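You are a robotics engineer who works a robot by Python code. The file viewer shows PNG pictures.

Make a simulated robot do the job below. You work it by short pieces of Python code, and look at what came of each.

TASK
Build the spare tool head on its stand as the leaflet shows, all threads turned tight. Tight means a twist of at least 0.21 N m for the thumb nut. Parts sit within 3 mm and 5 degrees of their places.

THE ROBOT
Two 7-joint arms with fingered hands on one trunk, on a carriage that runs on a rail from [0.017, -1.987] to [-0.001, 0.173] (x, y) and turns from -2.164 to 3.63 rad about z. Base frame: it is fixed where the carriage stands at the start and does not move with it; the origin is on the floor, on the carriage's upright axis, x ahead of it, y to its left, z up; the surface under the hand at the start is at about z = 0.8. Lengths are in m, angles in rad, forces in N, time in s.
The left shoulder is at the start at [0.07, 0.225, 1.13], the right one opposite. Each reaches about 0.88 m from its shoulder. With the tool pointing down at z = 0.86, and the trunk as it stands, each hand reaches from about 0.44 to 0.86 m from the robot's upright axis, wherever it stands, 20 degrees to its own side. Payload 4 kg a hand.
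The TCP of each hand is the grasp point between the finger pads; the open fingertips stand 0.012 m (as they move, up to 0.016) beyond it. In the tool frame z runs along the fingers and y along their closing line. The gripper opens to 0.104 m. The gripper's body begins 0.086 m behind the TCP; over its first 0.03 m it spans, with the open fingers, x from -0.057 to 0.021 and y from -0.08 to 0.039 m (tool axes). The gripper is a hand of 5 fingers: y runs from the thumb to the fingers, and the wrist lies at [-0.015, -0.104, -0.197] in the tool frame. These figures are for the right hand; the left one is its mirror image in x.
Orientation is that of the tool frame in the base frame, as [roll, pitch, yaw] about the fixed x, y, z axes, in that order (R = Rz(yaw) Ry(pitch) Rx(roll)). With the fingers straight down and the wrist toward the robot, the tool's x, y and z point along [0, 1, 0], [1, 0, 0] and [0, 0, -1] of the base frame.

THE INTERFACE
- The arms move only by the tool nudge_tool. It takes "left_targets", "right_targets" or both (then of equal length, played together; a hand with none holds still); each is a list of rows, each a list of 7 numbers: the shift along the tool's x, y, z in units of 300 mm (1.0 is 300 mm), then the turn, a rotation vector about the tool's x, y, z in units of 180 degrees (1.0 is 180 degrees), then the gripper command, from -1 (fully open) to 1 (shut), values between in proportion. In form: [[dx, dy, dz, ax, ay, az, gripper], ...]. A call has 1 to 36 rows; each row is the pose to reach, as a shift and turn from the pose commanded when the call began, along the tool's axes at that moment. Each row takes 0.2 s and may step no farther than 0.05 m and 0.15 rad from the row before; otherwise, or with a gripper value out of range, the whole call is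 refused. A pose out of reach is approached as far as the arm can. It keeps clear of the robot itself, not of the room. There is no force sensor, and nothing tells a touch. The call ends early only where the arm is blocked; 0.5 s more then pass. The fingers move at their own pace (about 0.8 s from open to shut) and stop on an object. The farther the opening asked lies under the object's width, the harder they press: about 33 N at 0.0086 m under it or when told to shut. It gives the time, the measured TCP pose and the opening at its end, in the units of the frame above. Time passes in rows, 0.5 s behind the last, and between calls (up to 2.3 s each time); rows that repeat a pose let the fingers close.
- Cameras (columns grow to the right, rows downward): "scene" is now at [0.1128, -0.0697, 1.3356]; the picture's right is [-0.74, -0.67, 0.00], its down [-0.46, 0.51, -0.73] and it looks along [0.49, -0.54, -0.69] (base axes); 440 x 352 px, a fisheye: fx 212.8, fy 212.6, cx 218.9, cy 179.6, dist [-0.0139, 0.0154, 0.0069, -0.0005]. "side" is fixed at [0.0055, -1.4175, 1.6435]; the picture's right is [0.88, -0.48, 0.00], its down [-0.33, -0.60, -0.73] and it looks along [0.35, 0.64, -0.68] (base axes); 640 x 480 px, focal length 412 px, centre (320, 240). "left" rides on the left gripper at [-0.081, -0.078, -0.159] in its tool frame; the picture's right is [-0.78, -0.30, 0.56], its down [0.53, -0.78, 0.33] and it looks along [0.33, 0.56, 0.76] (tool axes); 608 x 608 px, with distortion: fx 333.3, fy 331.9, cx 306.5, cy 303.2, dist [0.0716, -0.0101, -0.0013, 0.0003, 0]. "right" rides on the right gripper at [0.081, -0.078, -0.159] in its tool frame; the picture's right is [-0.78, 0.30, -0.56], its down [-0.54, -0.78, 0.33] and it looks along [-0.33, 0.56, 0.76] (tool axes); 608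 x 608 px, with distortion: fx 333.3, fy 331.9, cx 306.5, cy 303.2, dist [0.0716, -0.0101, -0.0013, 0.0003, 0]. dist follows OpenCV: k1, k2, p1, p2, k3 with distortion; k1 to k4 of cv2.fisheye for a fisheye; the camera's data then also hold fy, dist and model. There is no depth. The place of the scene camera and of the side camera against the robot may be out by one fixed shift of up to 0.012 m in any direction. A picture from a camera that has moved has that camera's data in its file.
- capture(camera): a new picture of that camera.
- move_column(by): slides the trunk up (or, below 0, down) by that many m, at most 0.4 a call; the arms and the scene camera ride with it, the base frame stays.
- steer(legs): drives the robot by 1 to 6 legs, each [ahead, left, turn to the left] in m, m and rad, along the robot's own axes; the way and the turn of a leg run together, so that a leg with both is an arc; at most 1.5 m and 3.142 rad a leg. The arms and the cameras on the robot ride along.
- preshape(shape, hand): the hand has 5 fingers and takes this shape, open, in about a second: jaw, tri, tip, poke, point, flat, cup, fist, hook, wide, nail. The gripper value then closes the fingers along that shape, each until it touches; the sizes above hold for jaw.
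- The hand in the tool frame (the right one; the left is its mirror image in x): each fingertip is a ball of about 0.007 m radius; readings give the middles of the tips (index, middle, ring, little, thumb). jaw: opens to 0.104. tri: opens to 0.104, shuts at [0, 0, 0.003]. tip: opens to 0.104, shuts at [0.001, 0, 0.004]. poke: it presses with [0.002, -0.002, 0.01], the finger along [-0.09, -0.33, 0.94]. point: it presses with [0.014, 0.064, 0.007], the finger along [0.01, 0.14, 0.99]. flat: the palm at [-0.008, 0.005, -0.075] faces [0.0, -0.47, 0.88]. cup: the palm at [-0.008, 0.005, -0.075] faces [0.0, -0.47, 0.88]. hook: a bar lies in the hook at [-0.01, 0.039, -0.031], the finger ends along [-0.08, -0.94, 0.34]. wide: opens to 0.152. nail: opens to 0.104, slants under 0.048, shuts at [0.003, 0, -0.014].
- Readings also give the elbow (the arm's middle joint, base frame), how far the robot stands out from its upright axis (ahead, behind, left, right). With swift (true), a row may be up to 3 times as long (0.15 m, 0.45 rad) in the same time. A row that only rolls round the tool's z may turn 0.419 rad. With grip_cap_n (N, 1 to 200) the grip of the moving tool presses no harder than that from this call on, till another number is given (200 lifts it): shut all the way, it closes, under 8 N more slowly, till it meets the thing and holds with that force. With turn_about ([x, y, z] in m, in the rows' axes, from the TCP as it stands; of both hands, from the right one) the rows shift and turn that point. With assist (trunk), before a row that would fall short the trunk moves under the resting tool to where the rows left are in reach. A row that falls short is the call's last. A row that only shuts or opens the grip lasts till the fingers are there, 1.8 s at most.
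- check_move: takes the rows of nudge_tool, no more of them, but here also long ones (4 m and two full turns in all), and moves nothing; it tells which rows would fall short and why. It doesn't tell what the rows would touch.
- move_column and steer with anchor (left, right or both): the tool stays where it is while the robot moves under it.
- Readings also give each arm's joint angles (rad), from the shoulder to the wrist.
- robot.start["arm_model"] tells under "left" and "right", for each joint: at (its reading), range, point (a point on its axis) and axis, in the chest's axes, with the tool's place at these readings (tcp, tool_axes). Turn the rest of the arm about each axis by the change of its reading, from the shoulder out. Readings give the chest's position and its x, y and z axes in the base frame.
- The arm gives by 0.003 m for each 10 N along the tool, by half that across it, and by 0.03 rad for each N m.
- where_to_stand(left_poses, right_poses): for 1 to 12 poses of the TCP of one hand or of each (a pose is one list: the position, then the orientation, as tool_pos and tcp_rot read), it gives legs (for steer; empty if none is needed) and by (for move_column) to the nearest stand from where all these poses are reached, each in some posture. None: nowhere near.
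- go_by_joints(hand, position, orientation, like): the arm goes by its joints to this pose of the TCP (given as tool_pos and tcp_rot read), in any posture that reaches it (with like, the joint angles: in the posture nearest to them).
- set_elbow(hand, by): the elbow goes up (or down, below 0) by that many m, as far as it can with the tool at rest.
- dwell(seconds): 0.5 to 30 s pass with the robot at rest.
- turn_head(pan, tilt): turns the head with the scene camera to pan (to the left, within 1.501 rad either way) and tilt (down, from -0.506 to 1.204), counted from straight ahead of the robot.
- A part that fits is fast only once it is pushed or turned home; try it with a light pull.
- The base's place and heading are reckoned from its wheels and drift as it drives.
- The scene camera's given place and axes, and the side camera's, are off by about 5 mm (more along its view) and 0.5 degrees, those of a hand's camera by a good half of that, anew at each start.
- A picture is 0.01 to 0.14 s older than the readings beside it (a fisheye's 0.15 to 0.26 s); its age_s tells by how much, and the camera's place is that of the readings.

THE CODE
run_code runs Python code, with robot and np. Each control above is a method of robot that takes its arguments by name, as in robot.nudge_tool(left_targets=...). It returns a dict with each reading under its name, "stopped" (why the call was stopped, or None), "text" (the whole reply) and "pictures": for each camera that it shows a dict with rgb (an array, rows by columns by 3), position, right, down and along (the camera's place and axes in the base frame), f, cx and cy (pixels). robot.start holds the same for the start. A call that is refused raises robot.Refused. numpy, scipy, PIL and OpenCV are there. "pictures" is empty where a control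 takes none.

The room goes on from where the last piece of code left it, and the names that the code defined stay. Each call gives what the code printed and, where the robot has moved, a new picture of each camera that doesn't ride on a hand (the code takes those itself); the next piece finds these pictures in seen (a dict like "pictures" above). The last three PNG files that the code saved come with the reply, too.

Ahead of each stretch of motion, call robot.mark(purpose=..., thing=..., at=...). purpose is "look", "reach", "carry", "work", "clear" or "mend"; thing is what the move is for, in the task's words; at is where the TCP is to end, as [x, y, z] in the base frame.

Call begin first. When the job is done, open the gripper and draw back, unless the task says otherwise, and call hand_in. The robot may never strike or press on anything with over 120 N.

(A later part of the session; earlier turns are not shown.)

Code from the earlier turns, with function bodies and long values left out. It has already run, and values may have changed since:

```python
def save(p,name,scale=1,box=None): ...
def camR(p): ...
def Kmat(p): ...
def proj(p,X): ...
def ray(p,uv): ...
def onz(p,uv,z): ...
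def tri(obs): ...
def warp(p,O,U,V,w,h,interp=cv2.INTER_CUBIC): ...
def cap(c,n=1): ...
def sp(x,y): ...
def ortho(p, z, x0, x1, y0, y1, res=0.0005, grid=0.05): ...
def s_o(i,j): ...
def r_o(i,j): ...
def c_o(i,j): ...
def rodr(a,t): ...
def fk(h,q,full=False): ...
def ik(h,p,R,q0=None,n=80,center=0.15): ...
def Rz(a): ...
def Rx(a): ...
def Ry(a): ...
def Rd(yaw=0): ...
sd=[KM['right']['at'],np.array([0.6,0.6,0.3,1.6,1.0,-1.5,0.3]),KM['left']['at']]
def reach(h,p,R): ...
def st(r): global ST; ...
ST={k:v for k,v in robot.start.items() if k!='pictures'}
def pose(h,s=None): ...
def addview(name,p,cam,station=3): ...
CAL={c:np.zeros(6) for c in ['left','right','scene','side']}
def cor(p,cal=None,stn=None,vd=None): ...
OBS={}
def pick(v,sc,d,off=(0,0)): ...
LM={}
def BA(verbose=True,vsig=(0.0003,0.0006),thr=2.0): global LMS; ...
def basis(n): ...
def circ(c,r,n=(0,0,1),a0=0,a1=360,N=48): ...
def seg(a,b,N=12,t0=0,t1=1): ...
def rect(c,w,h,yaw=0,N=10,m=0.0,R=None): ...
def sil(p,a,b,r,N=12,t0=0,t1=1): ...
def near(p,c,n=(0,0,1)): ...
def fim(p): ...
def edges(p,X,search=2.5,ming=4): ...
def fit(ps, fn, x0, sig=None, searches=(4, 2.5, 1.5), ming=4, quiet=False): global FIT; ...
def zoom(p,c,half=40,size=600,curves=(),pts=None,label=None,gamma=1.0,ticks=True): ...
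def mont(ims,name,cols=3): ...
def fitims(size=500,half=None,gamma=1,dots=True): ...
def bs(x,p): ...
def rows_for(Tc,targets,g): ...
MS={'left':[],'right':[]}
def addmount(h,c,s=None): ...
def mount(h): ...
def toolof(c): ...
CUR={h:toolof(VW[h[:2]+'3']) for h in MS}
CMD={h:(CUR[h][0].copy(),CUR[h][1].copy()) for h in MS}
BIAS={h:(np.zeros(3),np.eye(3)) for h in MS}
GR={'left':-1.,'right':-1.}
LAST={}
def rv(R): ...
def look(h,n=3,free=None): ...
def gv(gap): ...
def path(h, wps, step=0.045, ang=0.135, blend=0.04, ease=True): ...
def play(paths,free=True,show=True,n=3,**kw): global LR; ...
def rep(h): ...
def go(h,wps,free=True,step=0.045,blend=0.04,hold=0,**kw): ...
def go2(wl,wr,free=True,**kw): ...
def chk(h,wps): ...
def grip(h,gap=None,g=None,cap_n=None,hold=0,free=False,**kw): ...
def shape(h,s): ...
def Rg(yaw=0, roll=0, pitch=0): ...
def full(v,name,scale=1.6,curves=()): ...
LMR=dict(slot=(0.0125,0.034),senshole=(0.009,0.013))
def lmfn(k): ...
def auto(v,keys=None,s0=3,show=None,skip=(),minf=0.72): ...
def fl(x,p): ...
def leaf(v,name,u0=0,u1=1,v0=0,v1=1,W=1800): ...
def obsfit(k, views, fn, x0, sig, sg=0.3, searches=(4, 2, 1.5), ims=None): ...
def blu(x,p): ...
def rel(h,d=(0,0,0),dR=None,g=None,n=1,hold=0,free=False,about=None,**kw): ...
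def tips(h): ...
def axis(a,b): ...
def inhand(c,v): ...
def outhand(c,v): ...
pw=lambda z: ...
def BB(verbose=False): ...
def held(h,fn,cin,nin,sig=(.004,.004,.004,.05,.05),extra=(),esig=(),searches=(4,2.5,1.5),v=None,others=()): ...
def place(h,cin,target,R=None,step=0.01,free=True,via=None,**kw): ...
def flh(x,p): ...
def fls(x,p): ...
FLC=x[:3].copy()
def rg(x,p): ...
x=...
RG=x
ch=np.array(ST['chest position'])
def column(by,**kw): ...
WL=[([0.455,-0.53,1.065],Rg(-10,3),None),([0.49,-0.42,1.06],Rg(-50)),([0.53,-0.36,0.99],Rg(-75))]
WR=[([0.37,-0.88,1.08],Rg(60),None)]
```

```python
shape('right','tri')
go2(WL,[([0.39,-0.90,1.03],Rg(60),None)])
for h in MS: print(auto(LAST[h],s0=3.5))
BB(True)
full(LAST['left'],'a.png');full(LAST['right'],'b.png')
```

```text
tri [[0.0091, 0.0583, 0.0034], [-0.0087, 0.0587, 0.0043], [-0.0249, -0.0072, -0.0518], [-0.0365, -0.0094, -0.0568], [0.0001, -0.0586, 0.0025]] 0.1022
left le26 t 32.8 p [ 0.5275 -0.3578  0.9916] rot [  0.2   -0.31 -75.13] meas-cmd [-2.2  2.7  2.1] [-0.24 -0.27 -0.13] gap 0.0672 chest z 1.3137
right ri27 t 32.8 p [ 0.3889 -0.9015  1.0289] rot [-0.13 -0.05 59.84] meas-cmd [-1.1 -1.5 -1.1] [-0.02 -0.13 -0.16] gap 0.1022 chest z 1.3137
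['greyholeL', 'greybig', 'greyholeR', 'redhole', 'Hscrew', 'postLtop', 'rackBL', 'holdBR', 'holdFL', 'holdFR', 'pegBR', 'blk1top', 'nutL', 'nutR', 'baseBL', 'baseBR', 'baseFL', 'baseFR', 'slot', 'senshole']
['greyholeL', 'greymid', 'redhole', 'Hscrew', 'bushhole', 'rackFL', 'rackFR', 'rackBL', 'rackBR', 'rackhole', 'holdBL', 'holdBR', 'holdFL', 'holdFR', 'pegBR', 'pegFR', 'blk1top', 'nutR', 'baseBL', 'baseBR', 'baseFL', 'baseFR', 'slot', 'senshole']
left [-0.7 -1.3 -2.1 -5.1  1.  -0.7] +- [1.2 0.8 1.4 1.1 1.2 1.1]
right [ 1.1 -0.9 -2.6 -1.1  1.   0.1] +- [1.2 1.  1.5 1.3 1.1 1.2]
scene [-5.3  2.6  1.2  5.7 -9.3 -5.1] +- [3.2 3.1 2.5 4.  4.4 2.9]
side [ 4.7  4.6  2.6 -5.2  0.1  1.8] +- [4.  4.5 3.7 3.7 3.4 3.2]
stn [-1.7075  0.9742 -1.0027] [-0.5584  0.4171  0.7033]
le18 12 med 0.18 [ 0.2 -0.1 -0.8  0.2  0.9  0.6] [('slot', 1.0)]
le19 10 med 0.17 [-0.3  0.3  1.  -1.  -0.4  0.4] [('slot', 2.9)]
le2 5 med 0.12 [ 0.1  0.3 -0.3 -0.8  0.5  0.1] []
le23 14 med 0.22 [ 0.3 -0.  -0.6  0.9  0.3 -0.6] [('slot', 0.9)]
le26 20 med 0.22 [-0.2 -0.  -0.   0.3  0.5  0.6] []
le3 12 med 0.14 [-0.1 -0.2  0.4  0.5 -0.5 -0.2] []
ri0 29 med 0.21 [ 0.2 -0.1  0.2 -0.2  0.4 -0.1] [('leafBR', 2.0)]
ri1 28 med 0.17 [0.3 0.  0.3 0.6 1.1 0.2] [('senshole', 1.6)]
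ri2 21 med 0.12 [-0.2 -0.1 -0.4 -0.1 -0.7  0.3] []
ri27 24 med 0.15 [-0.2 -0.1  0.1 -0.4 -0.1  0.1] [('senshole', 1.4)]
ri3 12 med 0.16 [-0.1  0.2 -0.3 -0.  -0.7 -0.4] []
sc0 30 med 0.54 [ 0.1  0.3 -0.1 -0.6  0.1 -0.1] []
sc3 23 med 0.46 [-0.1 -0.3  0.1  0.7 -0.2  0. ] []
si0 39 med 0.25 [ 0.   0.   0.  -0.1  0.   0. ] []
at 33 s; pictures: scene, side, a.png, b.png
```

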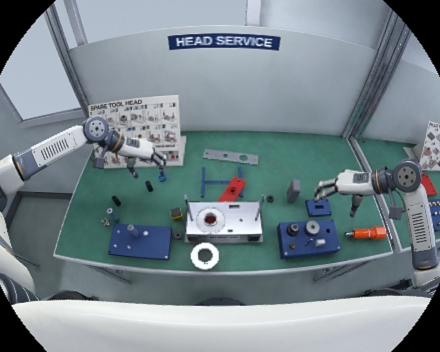

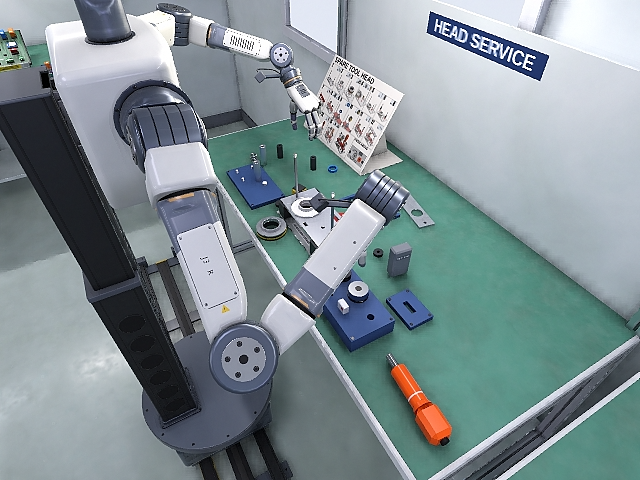

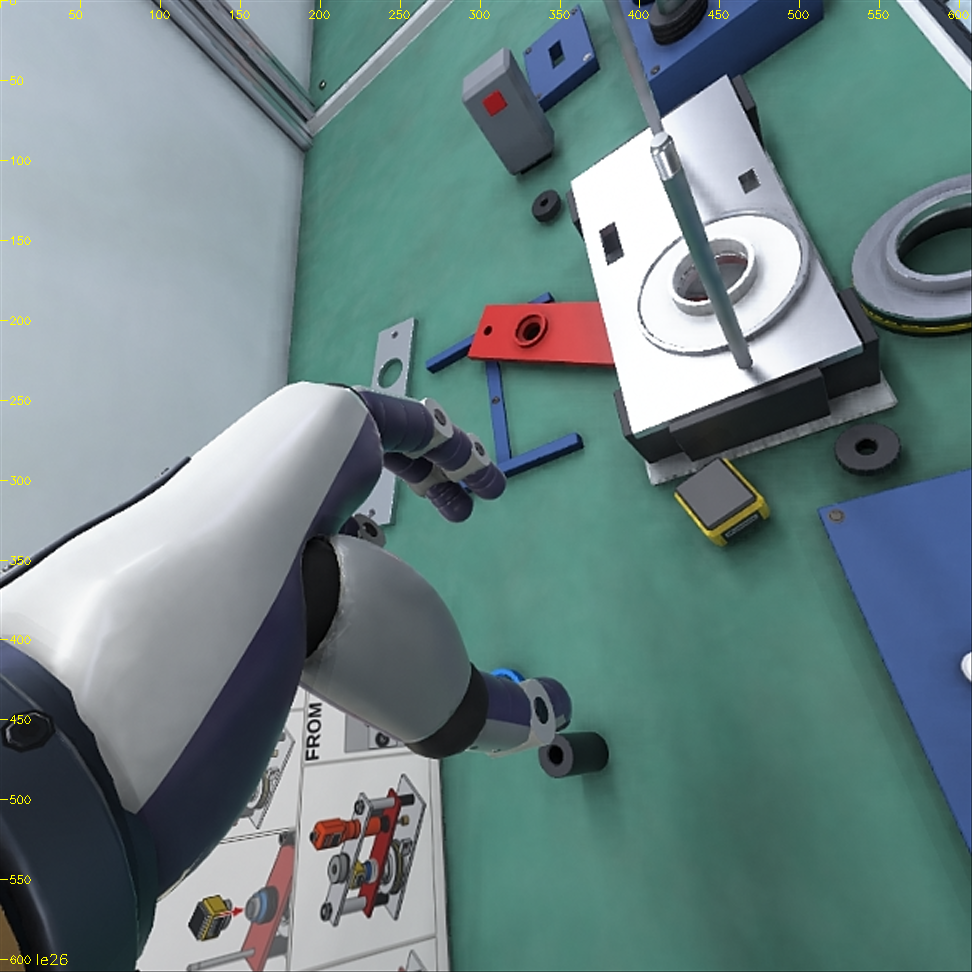

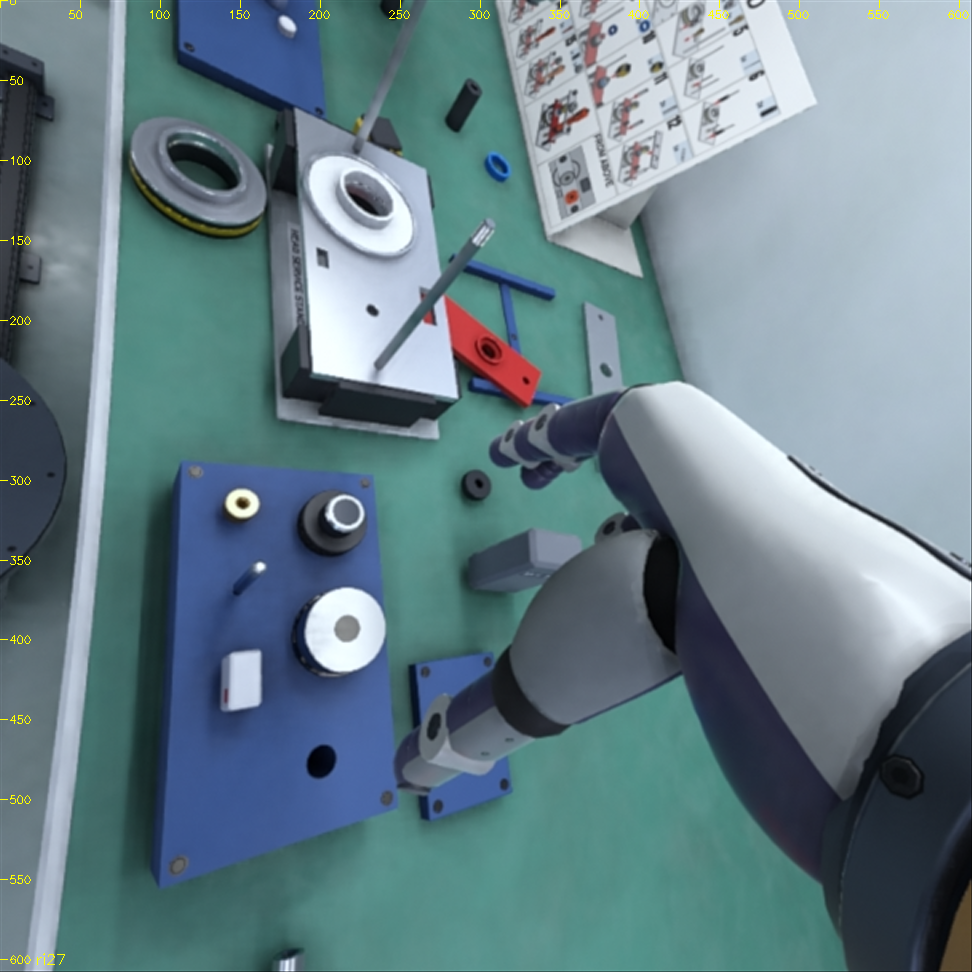

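```python
for k in [('le19','slot'),('le18','slot'),('le23','slot'),('ri0','leafBR')]: OBS.pop(k,None)
LMR.pop('slot',None)
BIAS['right']=(np.zeros(3),np.eye(3));BIAS['left']=(np.array([-0.5,1,1])/1000,np.eye(3))
go('right',[([0.335,-0.76,0.985],Rg(82)),([0.322,-0.60,0.93],Rg(85)),([0.323,-0.537,0.875],Rg(85),None,0.025)],blend=0.06,hold=1)
v=LAST['right'];print(auto(v));BB()
p=cor(v);tp,tR=CUR['right']
x=fit([p],rg,RG,[.005,.005,.003,0,0,0,0])
x=fit([cor(v) for v in['le17','le18','le23','ri0','ri27',v]],rg,RG,[.005,.005,.005,.003,.005,.002,0],searches=(3,2,1.5));RG=x
full(v,'a.png',curves=[circ(tp+tR@t,0.007,n=p['position']-tp-tR@t) for t in tips('right')]+rg(RG,p))
```

```text
right ri28 t 35.6 p [ 0.3223 -0.5354  0.8711] rot [ 0.05 -0.02 84.86] meas-cmd [-0.7  1.6 -3.9] [ 0.02  0.04 -0.14] gap 0.1022 chest z 1.3159
['pegFR', 'blk1top', 'nutL']
fit [ 0.3232 -0.5351  0.8211  0.045   0.0088  0.0248  0.018 ] sd [0.19 0.19 0.41 0.   0.   0.   0.  ] inl 65/100 med 0.32
fit [ 0.323  -0.5354  0.8204  0.045   0.0088  0.0248  0.018 ] sd [0.05 0.06 0.17 0.05 0.2  0.05 0.  ] inl 379/600 med 0.28
at 36 s; pictures: scene, side, a.png
```

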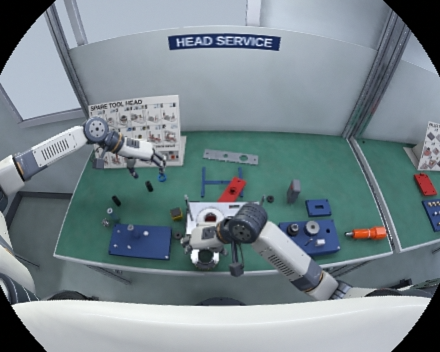

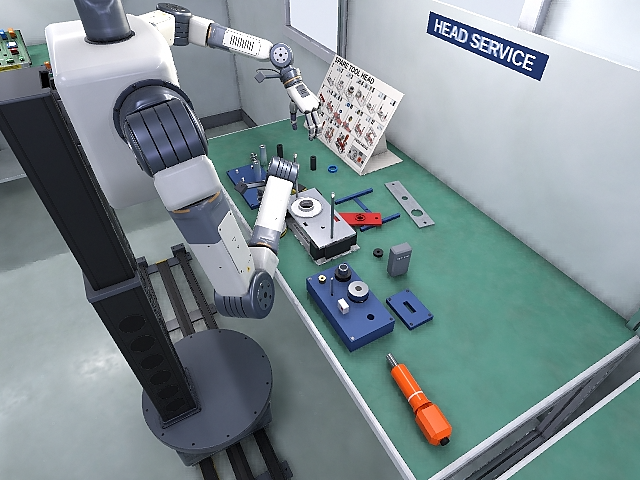

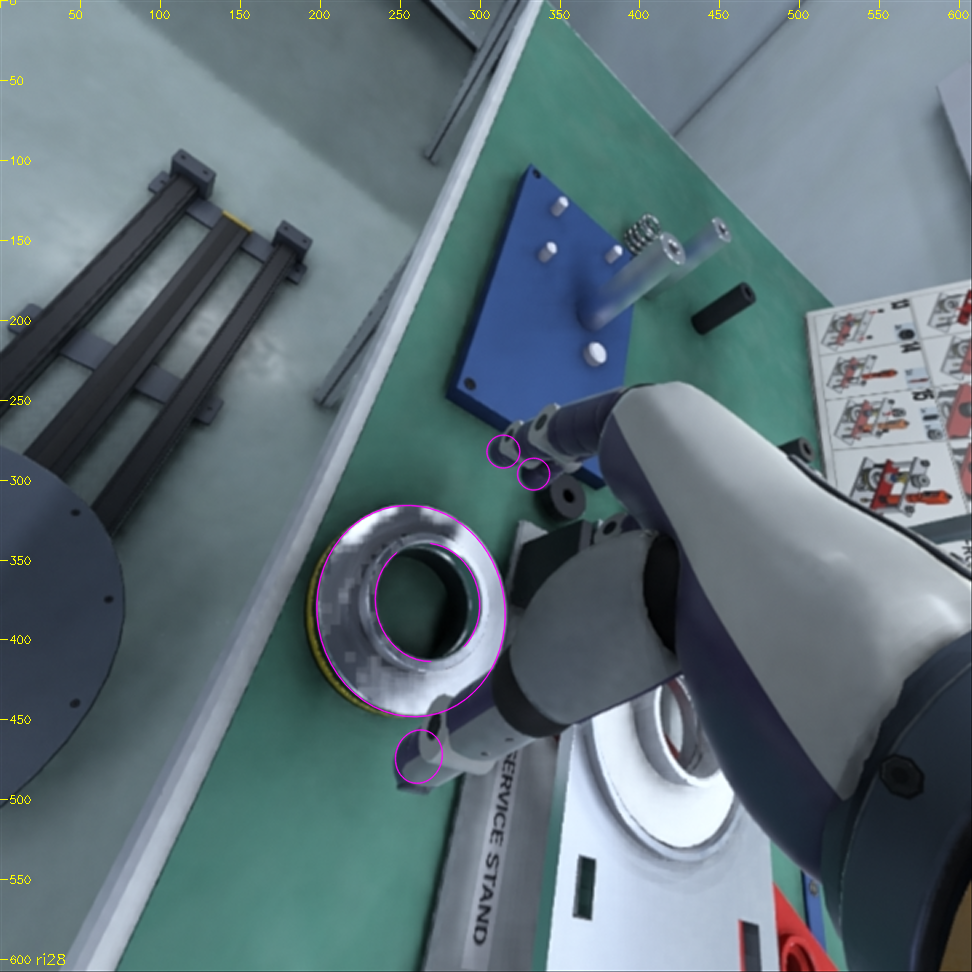

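```python
BIAS['right']=(np.array([-0.5,0.5,-1])/1000,np.eye(3))
go('right',[([0.323,-0.5356,0.835],Rg(85,0,1),None,0.02),([0.323,-0.5356,0.818],None,None,0.006)],free=False,hold=1)
grip('right',g=1,cap_n=20,hold=1)
save(zoom(cor(LAST['right']),CUR['right'][0],150,800),'a.png')
```

```text
right ri29 t 37.2 p [ 0.3232 -0.5356  0.818 ] rot [ 0.13 -1.02 84.73] meas-cmd [-0.3  0.5 -1. ] [ 0.03  0.13 -0.26] gap 0.1022 chest z 1.316
right ri30 t 39.1 p [ 0.3231 -0.5358  0.8179] rot [ 0.1  -0.95 84.73] meas-cmd [-0.4  0.3 -1.1] [-0.04  0.1  -0.27] gap 0.0812 chest z 1.316
 tips [[0.0094, 0.0482, 0.0049], [-0.009, 0.0502, 0.0041], [-0.0252, -0.0072, -0.0643], [-0.036, -0.0078, -0.0686], [-0.0003, -0.0489, 0.0032]]
at 39 s; pictures: scene, side, a.png
```

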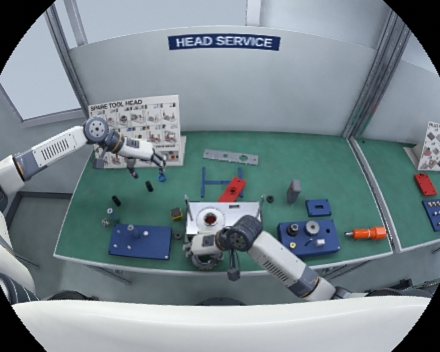

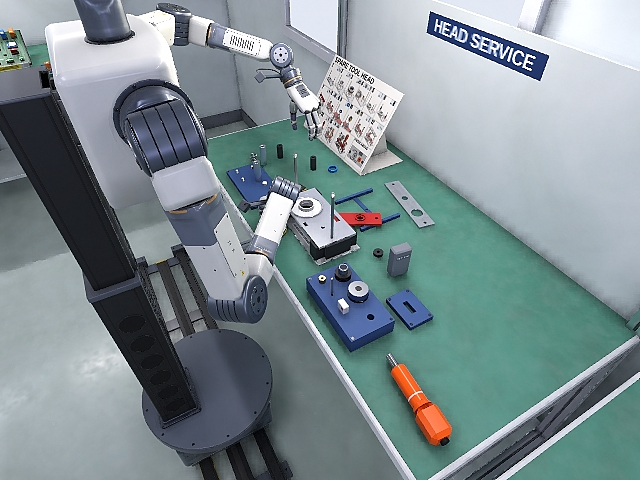

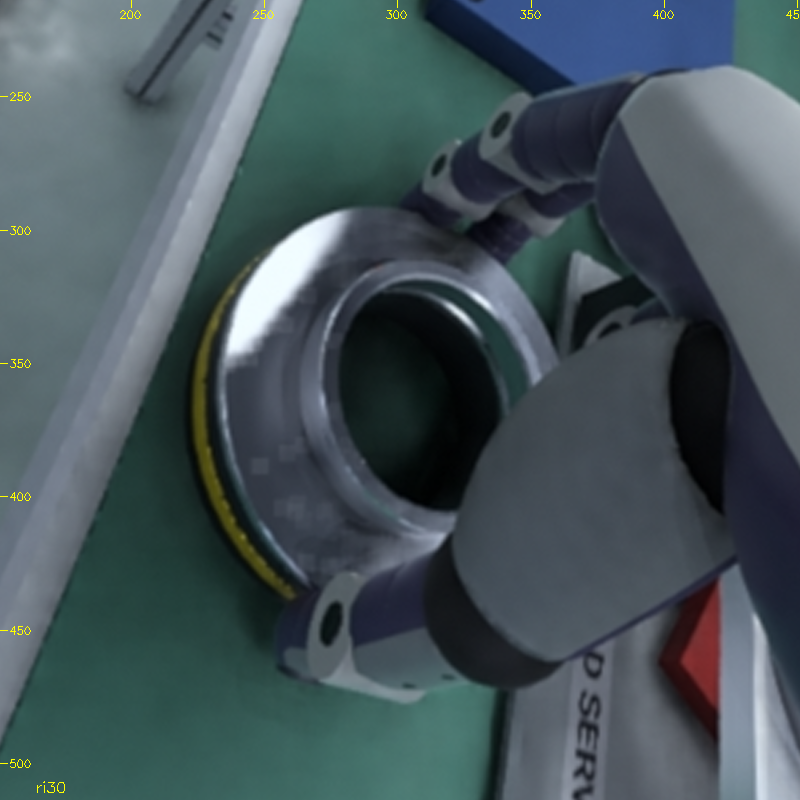

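```python
robot.mark(purpose='carry',thing='ring with the yellow band (step 3)',at=[0.434,-0.553,0.878])
cin=inhand(RG[:3],LAST['right']);nin=CUR['right'][1].T@[0,0,1];print(cin)
Rw=Rg(25,0,1)
W_=[([0.322,-0.536,0.83],None,None,0.008),([0.325,-0.54,0.905],Rg(75,0,1)),([0.36,-0.555,0.912],Rg(30,0,1)),(np.r_[FLC[:2],0.907]-Rw@cin,Rw,None,0.02)]
chk('right',[(w[0],Rg(85,0,1) if w[1] is None else w[1]) for w in W_])
go('right',W_,hold=1,free=False);print(tips('right'))
look('left')
for h in MS: print(auto(LAST[h]))
BB()
def rgh(x,p):
    c=x[:3];n=axis(x[3],x[4]);a=near(p,c,n)
    return [circ(c,0.045,n,a0=a-110,a1=a+110,N=40),circ(c+n*0.0088,0.0248,n,a0=a-70,a1=a+70,N=20),circ(c+n*0.0088,0.0248,n,a0=a+110,a1=a+250,N=20)]
x,ci,ni=held('right',rgh,cin,nin,others=[LAST['left']])
mont(fitims(800),'a.png')
```

```text
[ 0.0002  0.0005 -0.0025]
every row is in reach
right ri31 t 42.6 p [ 0.4337 -0.5547  0.9027] rot [-0.18 -0.82 25.07] meas-cmd [-0.3 -1.3 -2.8] [-0.24  0.09  0.06] gap 0.0816 chest z 1.3159
[[ 0.0094  0.0482  0.0049]
 [-0.0091  0.0498  0.0037]
 [-0.0003 -0.0489  0.0032]]
['greyholeL', 'greybig', 'greyholeR', 'redhole', 'Hscrew', 'pegBR', 'blk1top', 'nutL', 'nutR', 'baseBL', 'baseFL']
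['greyholeL', 'Hscrew', 'bushhole', 'pegBR', 'blk1top', 'nutR', 'baseBL', 'baseBR', 'baseFL', 'senshole']
fit [ 0.4339 -0.5546  0.9079 -0.026   0.0178] sd [0.13 0.13 0.19 7.73 6.8 ] inl 73/160 med 0.39
 in hand [ 0.0168  0.3297 -5.1964] tilt deg [-1.4887  1.0199]
at 43 s; pictures: scene, side, a.png
```

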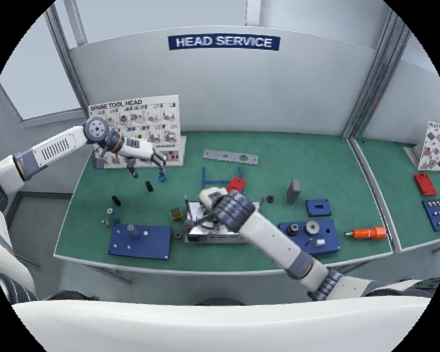

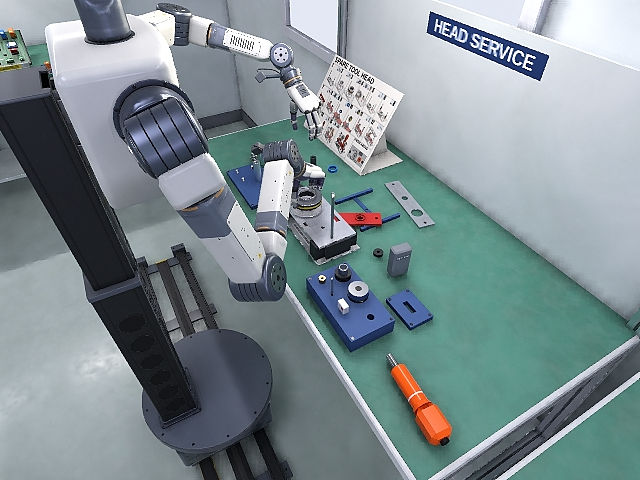

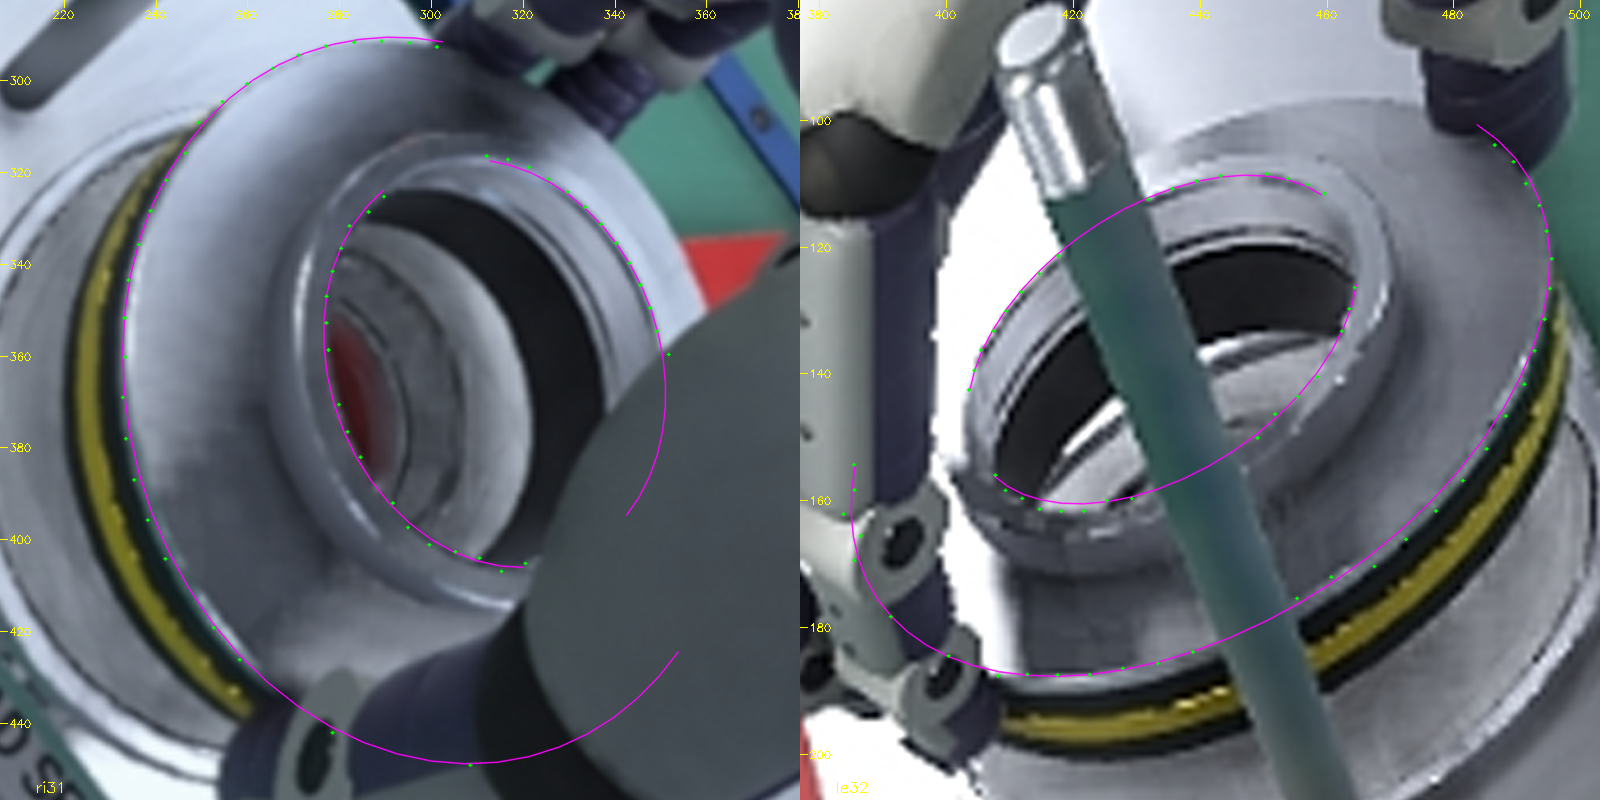

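```python
x_=fit([cor(v) for v in ['le23','le26','ri27']],fls,[*FLC,0,0],[.004,.004,.004,0,0],searches=(3,2,1.5));FLC=x_[:3];print(LM['basehole'],LM['postLtop'],LM['postRtop'],CAL['right'],CAL['left'])
x,cr,nr=held('right',rgh,cin,nin,sig=(.003,.003,.002,.02,.02))
cin=(cin+ci+cr)/3;print(cin)
place('right',cin,[*FLC[:2],0.8945],step=0.005,free=False,hold=1)
look('left');auto(LAST['right']);BB()
x,ci,ni=held('right',rgh,cin,nin,sig=(.003,.003,.002,.02,.02),others=[LAST['left']])
mont(fitims(800),'a.png')
```

```text
fit [ 0.4342 -0.5519  0.8637  0.      0.    ] sd [0.07 0.08 0.11 0.   0.  ] inl 263/300 med 0.23
[ 0.4339 -0.5521  0.8593] [ 0.4332 -0.4901  1.0143] [ 0.4358 -0.703   1.0134] [ 0.0005 -0.0006 -0.0034 -0.0015  0.0017  0.002 ] [-0.0012 -0.0014 -0.0022 -0.0044  0.0015  0.0008]
fit [ 0.4331 -0.5548  0.9089 -0.0074  0.0054] sd [ 0.47  0.15  0.64 10.63  9.98] inl 37/80 med 0.44
 in hand [ 0.1678 -0.541  -6.2184] tilt deg [-0.425   0.3089]
[ 0.0001  0.0001 -0.0046]
right ri33 t 43.8 p [ 0.4354 -0.5517  0.8901] rot [-0.19 -0.83 25.06] meas-cmd [ 0.7  0.8 -0.8] [-0.   -0.01 -0.01] gap 0.0816 chest z 1.3159
fit [ 0.4353 -0.5519  0.8945 -0.0117  0.0115] sd [0.12 0.14 0.21 7.22 6.81] inl 74/160 med 0.51
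 in hand [-0.1021 -0.1659 -4.4498] tilt deg [-0.6682  0.6616]
at 44 s; pictures: scene, side, a.png
```

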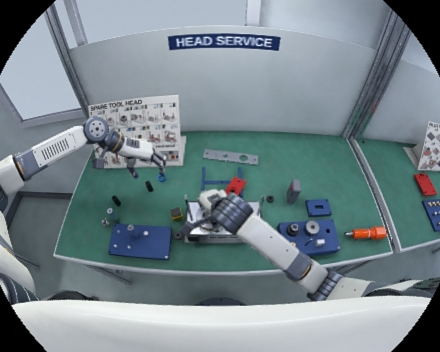

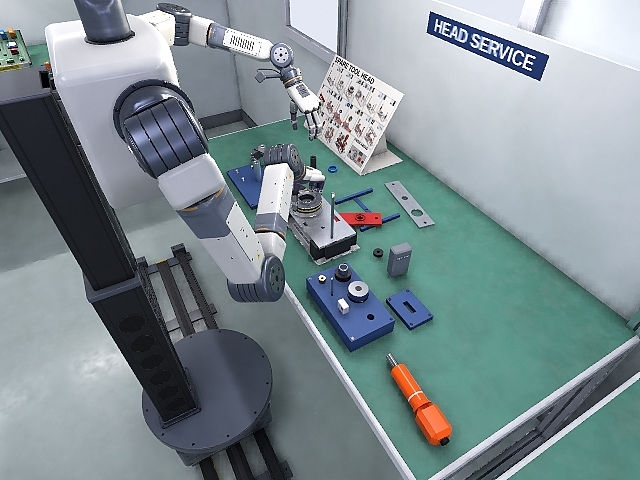

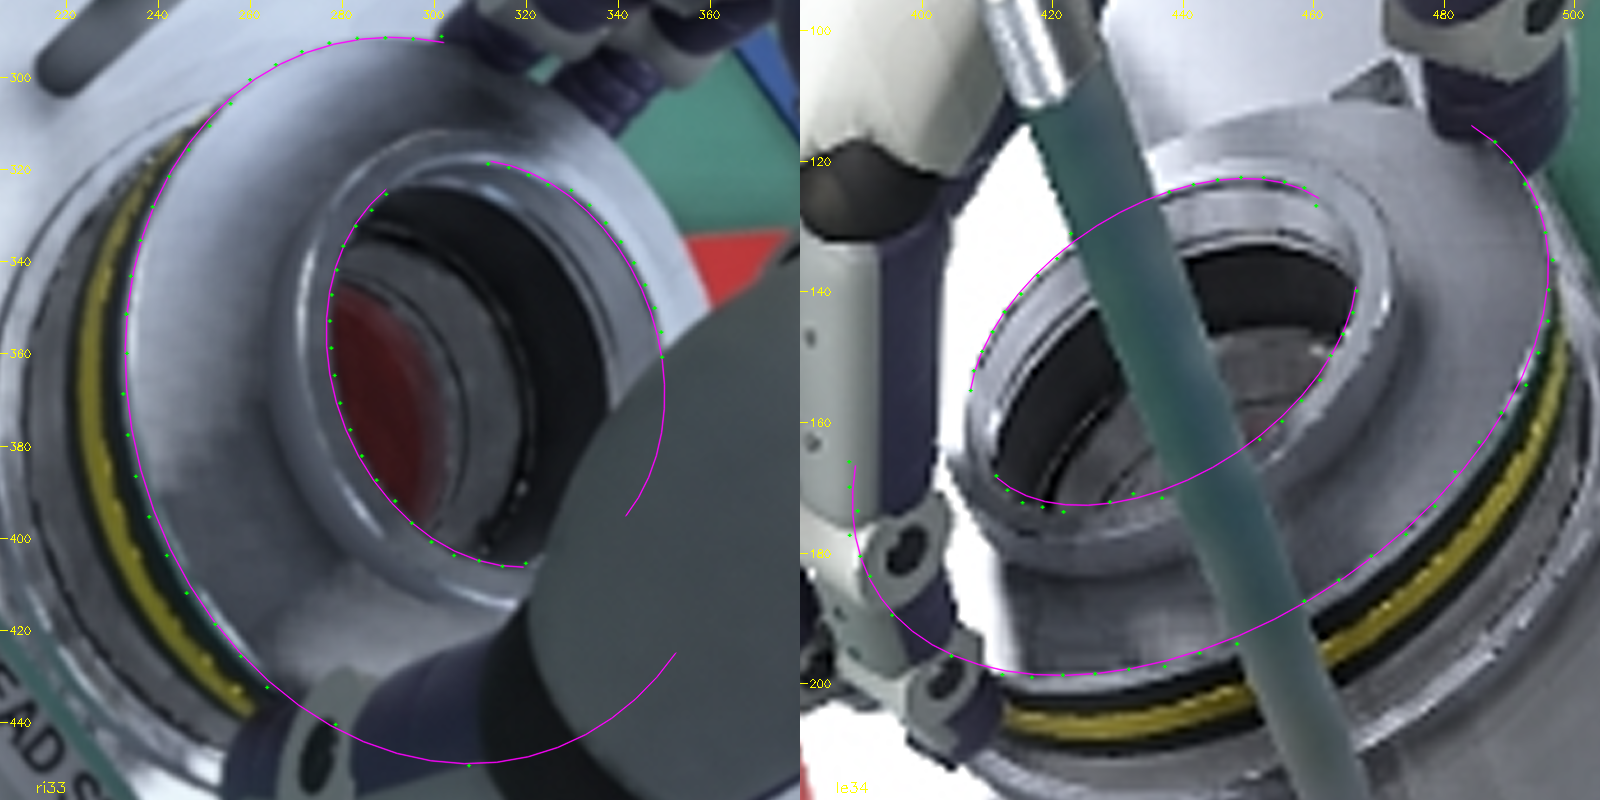

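```python
def rels(h,steps,hold=0,free=False,**kw):
    p,R=CMD[h];v=[];g=GR[h]
    for s in steps:
        d,n=s[0],s[1];g1=s[2] if len(s)>2 else g
        for i in range(1,n+1): v.append((p+np.asarray(d,float)*i/n,R,g+(g1-g)*i/n))
        p=v[-1][0];g=g1
    return play({h:v+[v[-1]]*hold},free=free,**kw)
rels('right',[([-0.001,0,-0.001],1),([0,0,-0.015],5)],hold=1)
look('left')
x,ci,ni=held('right',rgh,cin,nin,sig=(.003,.003,.003,.03,.03),others=[LAST['left']]);print(tips('right'))
mont(fitims(800),'a.png')
```

```text
right ri35 t 45.5 p [ 0.434  -0.5514  0.8786] rot [-0.08 -1.19 25.09] meas-cmd [0.2 1.2 3.7] [ 0.25 -0.29  0.03] gap 0.0813 chest z 1.3147
fit [ 0.4349 -0.5516  0.884  -0.028   0.0388] sd [0.13 0.14 0.2  7.14 8.19] inl 66/160 med 0.43
 in hand [-0.6382  0.8322 -5.3864] tilt deg [-1.604   2.2205]
[[ 0.0094  0.0482  0.0049]
 [-0.0091  0.0498  0.0037]
 [-0.0003 -0.0489  0.0032]]
at 46 s; pictures: scene, side, a.png
```

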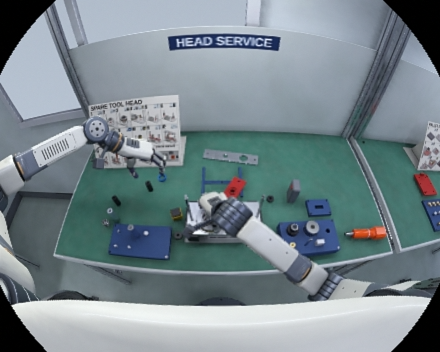

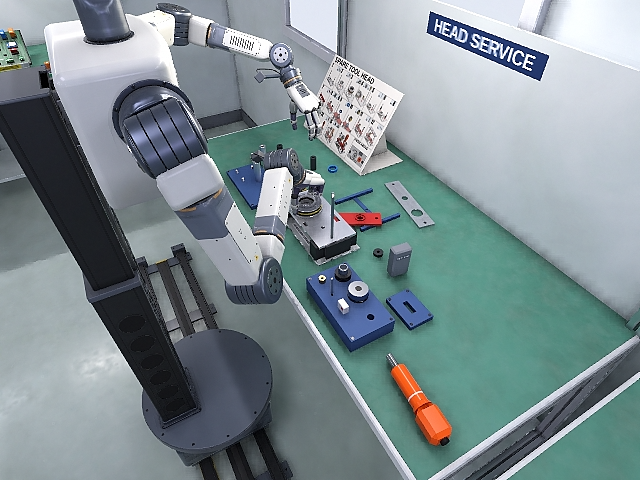

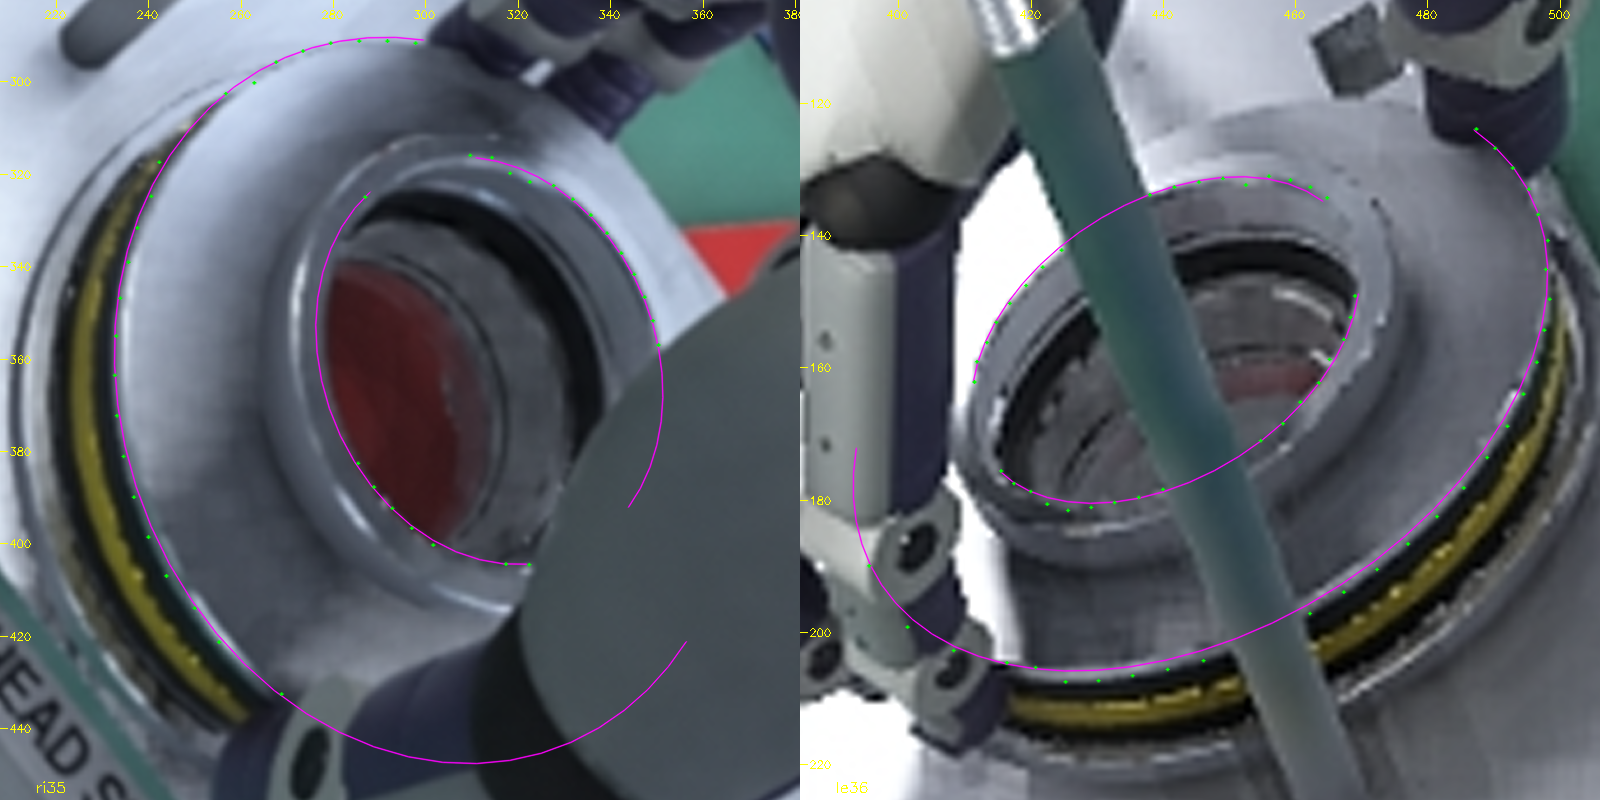

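```python
robot.mark(purpose='clear',thing='ring with the yellow band (step 3)',at=[0.43,-0.555,0.95])
rels('right',[([0,0,0.003],1,-1),([0,0,0],2),([0,0,0.01],1),([-0.003,-0.003,0.06],2)],hold=1)
look('left');print(auto(LAST['right']));BB()
x=fit([cor(LAST['right']),cor(LAST['left'])],rgh,[*FLC[:2],0.882,0,0],[.003,.003,.003,.03,.03],searches=(3,2,1.5))
mont(fitims(600),'a.png')
ims=[]
for v,hf in [('ri27',85),('ri1',55),('ri2',45),('ri3',60),('ri25',60),('si0',30)]: ims.append(zoom(cor(v),[0.342,-0.86,0.865],hf,600))
mont(ims,'b.png')
```

```text
right ri37 t 47.3 p [ 0.4297 -0.5577  0.9498] rot [-0.13 -0.87 25.04] meas-cmd [-1.  -2.2  1.9] [ 0.07 -0.02 -0.02] gap 0.1031 chest z 1.3158
['greyholeL', 'Hscrew', 'bushhole', 'pegBR', 'blk1top', 'nutL', 'nutR', 'baseBL', 'baseBR', 'baseFL']
fit [ 0.4348 -0.5526  0.8836 -0.0165  0.0388] sd [0.12 0.12 0.22 9.15 8.15] inl 102/160 med 0.33
at 47 s; pictures: scene, side, a.png, b.png
```

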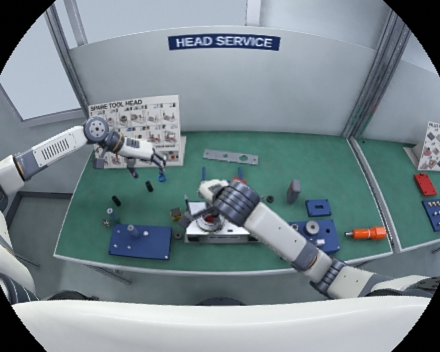

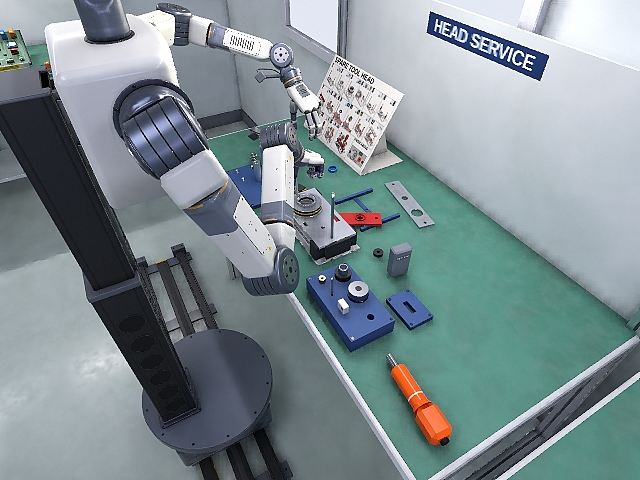

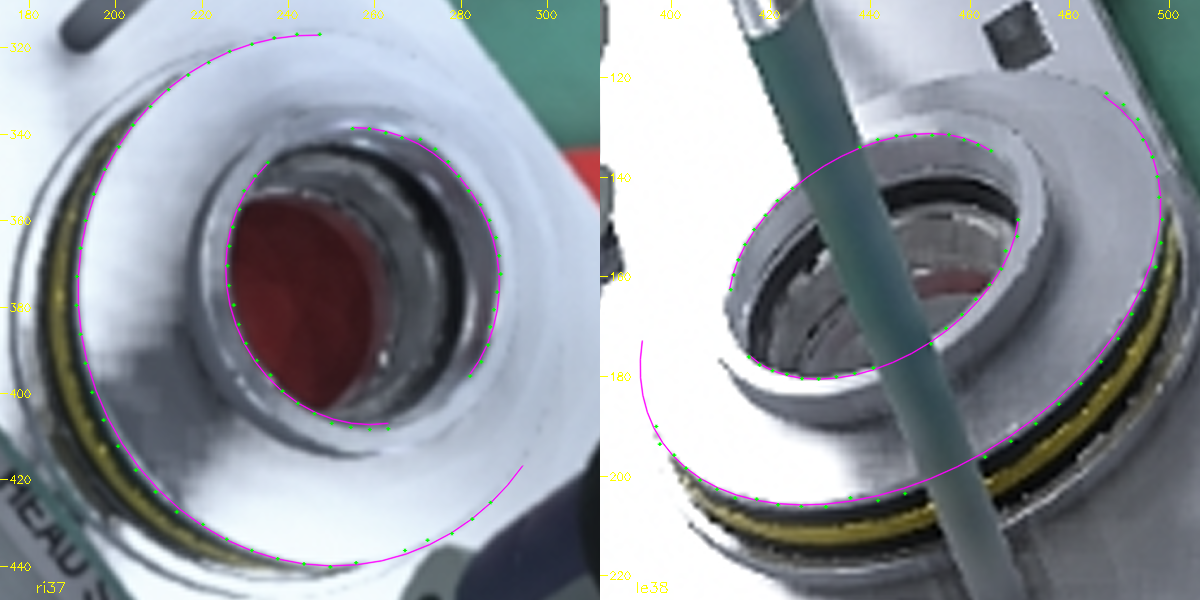

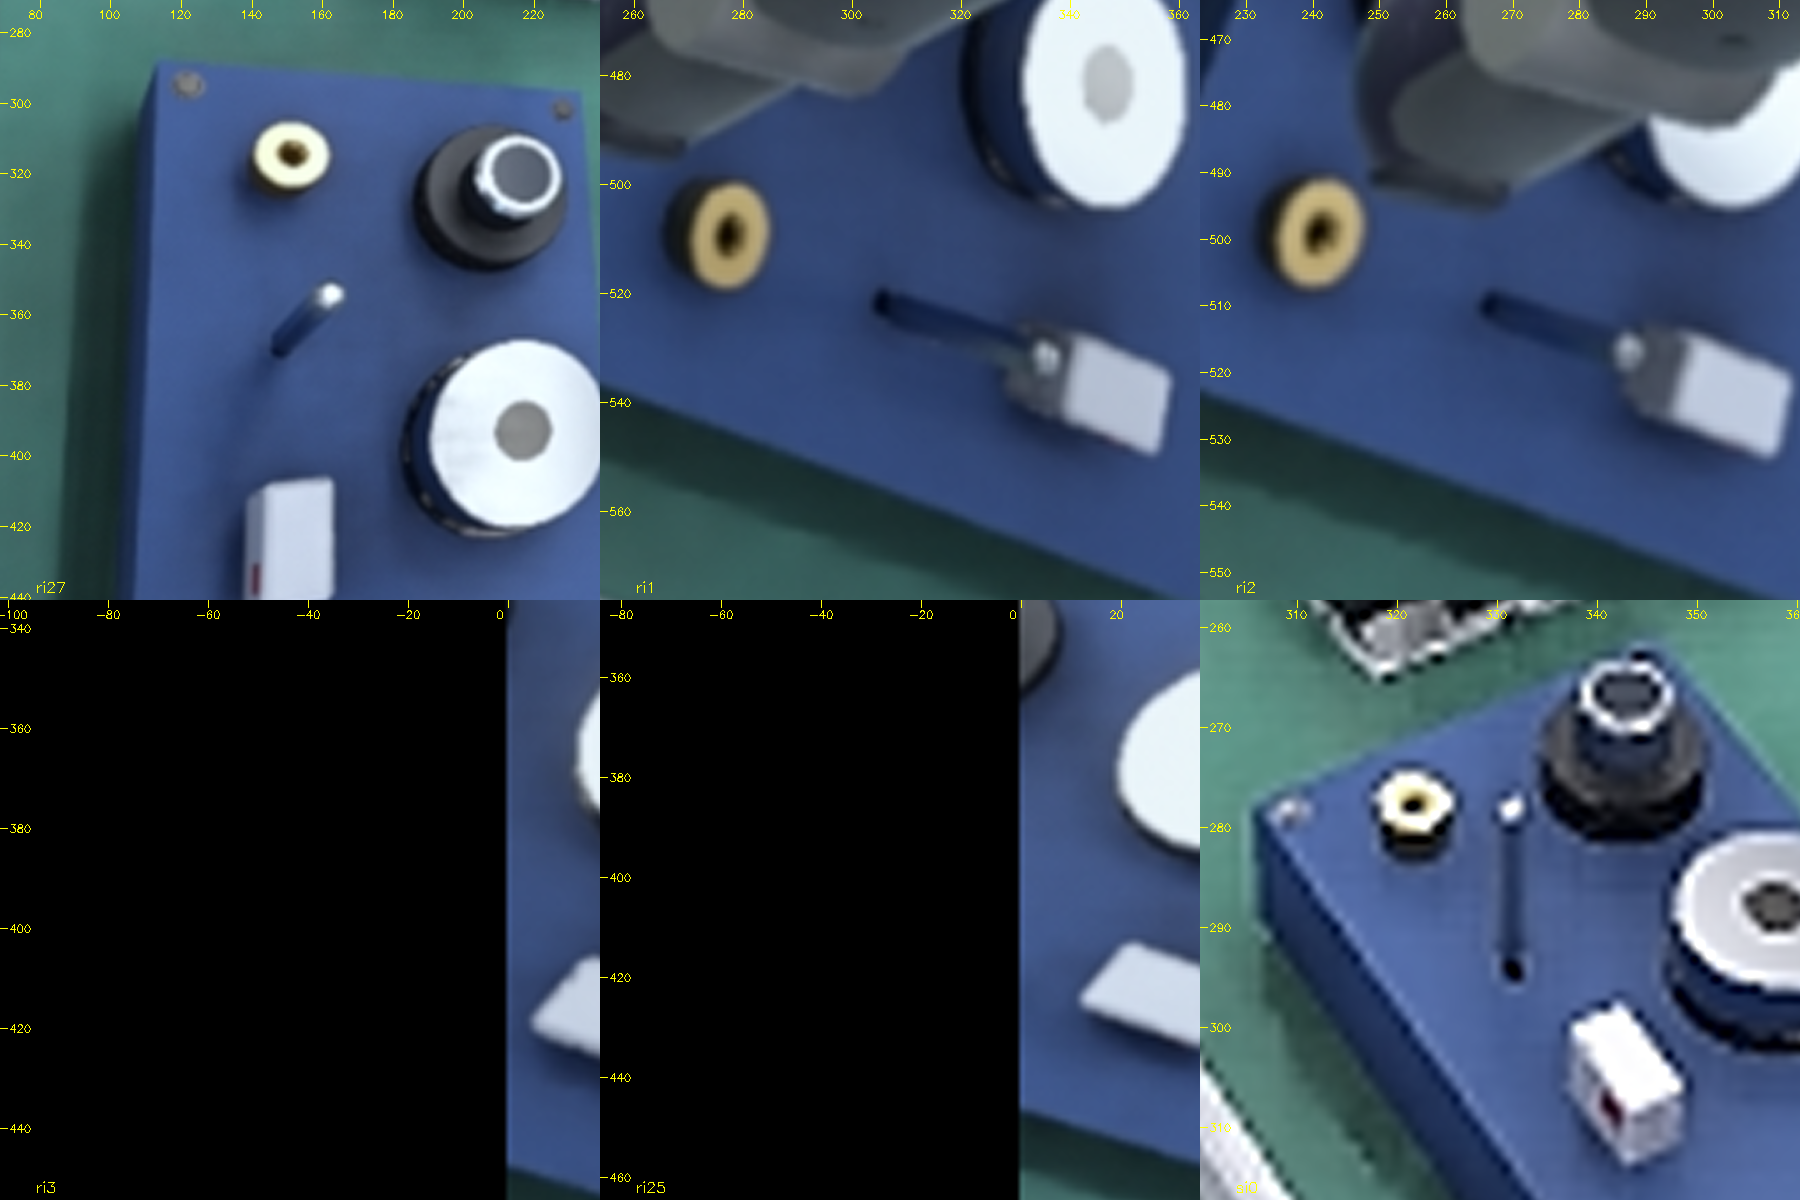

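```python
def rgs(x,p):
    c=x[:3];n=axis(x[3],x[4]);a=near(p,c,n)
    return [circ(c,0.045,n,a0=a+90,a1=a+270,N=30),circ(c-n*0.018,0.045,n,a0=a-70,a1=a+70,N=30),circ(c+n*0.0088,0.0248,n,a0=a-70,a1=a+70,N=20),circ(c+n*0.0088,0.0248,n,a0=a+110,a1=a+250,N=20)]
for vs in [['ri37'],['le38'],['ri37','le38']]: x=fit([cor(v) for v in vs],rgs,[*FLC[:2],0.882,0,0],[.003,.003,.003,.03,.03],searches=(2,1.5))
print(auto('ri25'))
pick('ri27',1,dict(pintop=(162.5,354.2),pinbot=(147.8,369.2),bush=(151,314.5)));pick('ri1',1,dict(pintop=(335.8,531.2),pinbot=(305.5,521.7),bush=(277.7,509.2)));pick('ri2',1,dict(pintop=(287.3,517),pinbot=(266.5,510),bush=(241,499)));pick('si0',1,dict(pintop=(331.3,278),pinbot=(331.4,294.3),bush=(321.8,277.6)))
pick('ri27',1,dict(sens=(153.3,424.5)));pick('ri1',1,dict(sens=(348.8,538.5)));pick('ri2',1,dict(sens=(303,523)));pick('ri3',1.8,dict(sens=(45,753)));pick('si0',1,dict(sens=(343,303)))
BB()
for k in ['pintop','pinbot','bush','sens','rackFL','rackFR','rackBL','rackBR','senshole','bushhole','baseFL','baseFR','baseBL','baseBR']: print(k,LM[k])
def box_top(x,p): return rect(x[:3],x[3],x[4],np.degrees(x[5]),8,0.15)
SEN=fit([cor(v) for v in['ri27','ri1','ri2','ri3','ri25']],box_top,[*LM['sens'],0.016,0.025,0.01],[.003,.003,.003,.003,.003,.05],searches=(3,2,1.5));ims=fitims(350)
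def disc(x,p): return [circ(x[:3],x[3],N=30),circ(x[:3],x[4],N=16)]
BUSH=fit([cor(v) for v in['ri27','ri1','ri2']],disc,[*LM['bush'],0.008,0.003],[.003,.003,.003,.002,.001],searches=(2,1.5));ims+=fitims(350)
SH=fit([cor(v) for v in['le17','le18','le23','le38','ri27','ri1']],box_top,[*LM['senshole'],0.009,0.013,0.01],[.003,.003,.003,.003,.003,0],searches=(3,2,1.5));ims+=fitims(350)
mont(ims,'a.png',5)
```

```text
fit [ 0.4336 -0.5517  0.8836  0.0466 -0.0285] sd [0.27 0.13 0.62 7.7  8.64] inl 52/100 med 0.26
fit [ 0.4347 -0.5486  0.8873 -0.0027 -0.0023] sd [0.15 0.75 0.88 9.39 7.14] inl 70/100 med 0.20
fit [ 0.4341 -0.5518  0.8832  0.0356 -0.0171] sd [0.12 0.14 0.23 6.47 6.52] inl 88/200 med 0.37
['greymid', 'greybig', 'greyholeR', 'rackBR', 'rackhole', 'holdBL', 'holdBR', 'holdFL', 'holdFR', 'nutR']
pintop [ 0.3406 -0.8672  0.9066]
pinbot [ 0.3413 -0.8682  0.8468]
bush [ 0.3411 -0.8186  0.86  ]
sens [ 0.3421 -0.9186  0.8694]
rackFL [ 0.3181 -0.7956  0.8467]
rackFR [ 0.3197 -0.9972  0.8465]
rackBL [ 0.4243 -0.7948  0.847 ]
rackBR [ 0.4259 -0.9959  0.8475]
senshole [ 0.3978 -0.615   0.86  ]
bushhole [ 0.4351 -0.6525  0.8605]
baseFL [ 0.3835 -0.4747  0.8602]
baseFR [ 0.3855 -0.719   0.8602]
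baseBL [ 0.5036 -0.4736  0.8605]
baseBR [ 0.5056 -0.7176  0.8608]
fit [ 0.342  -0.9187  0.8692  0.0152  0.0284  0.0088] sd [ 0.09  0.1   0.27  0.17  0.19 11.47] inl 158/160 med 0.12
fit [ 0.3412 -0.8185  0.8601  0.0089  0.0035] sd [0.1  0.11 0.25 0.09 0.12] inl 136/138 med 0.12
fit [ 0.3978 -0.6151  0.86    0.0091  0.0136  0.01  ] sd [0.06 0.12 0.23 0.1  0.25 0.  ] inl 152/192 med 0.13
at 47 s; pictures: a.png
```

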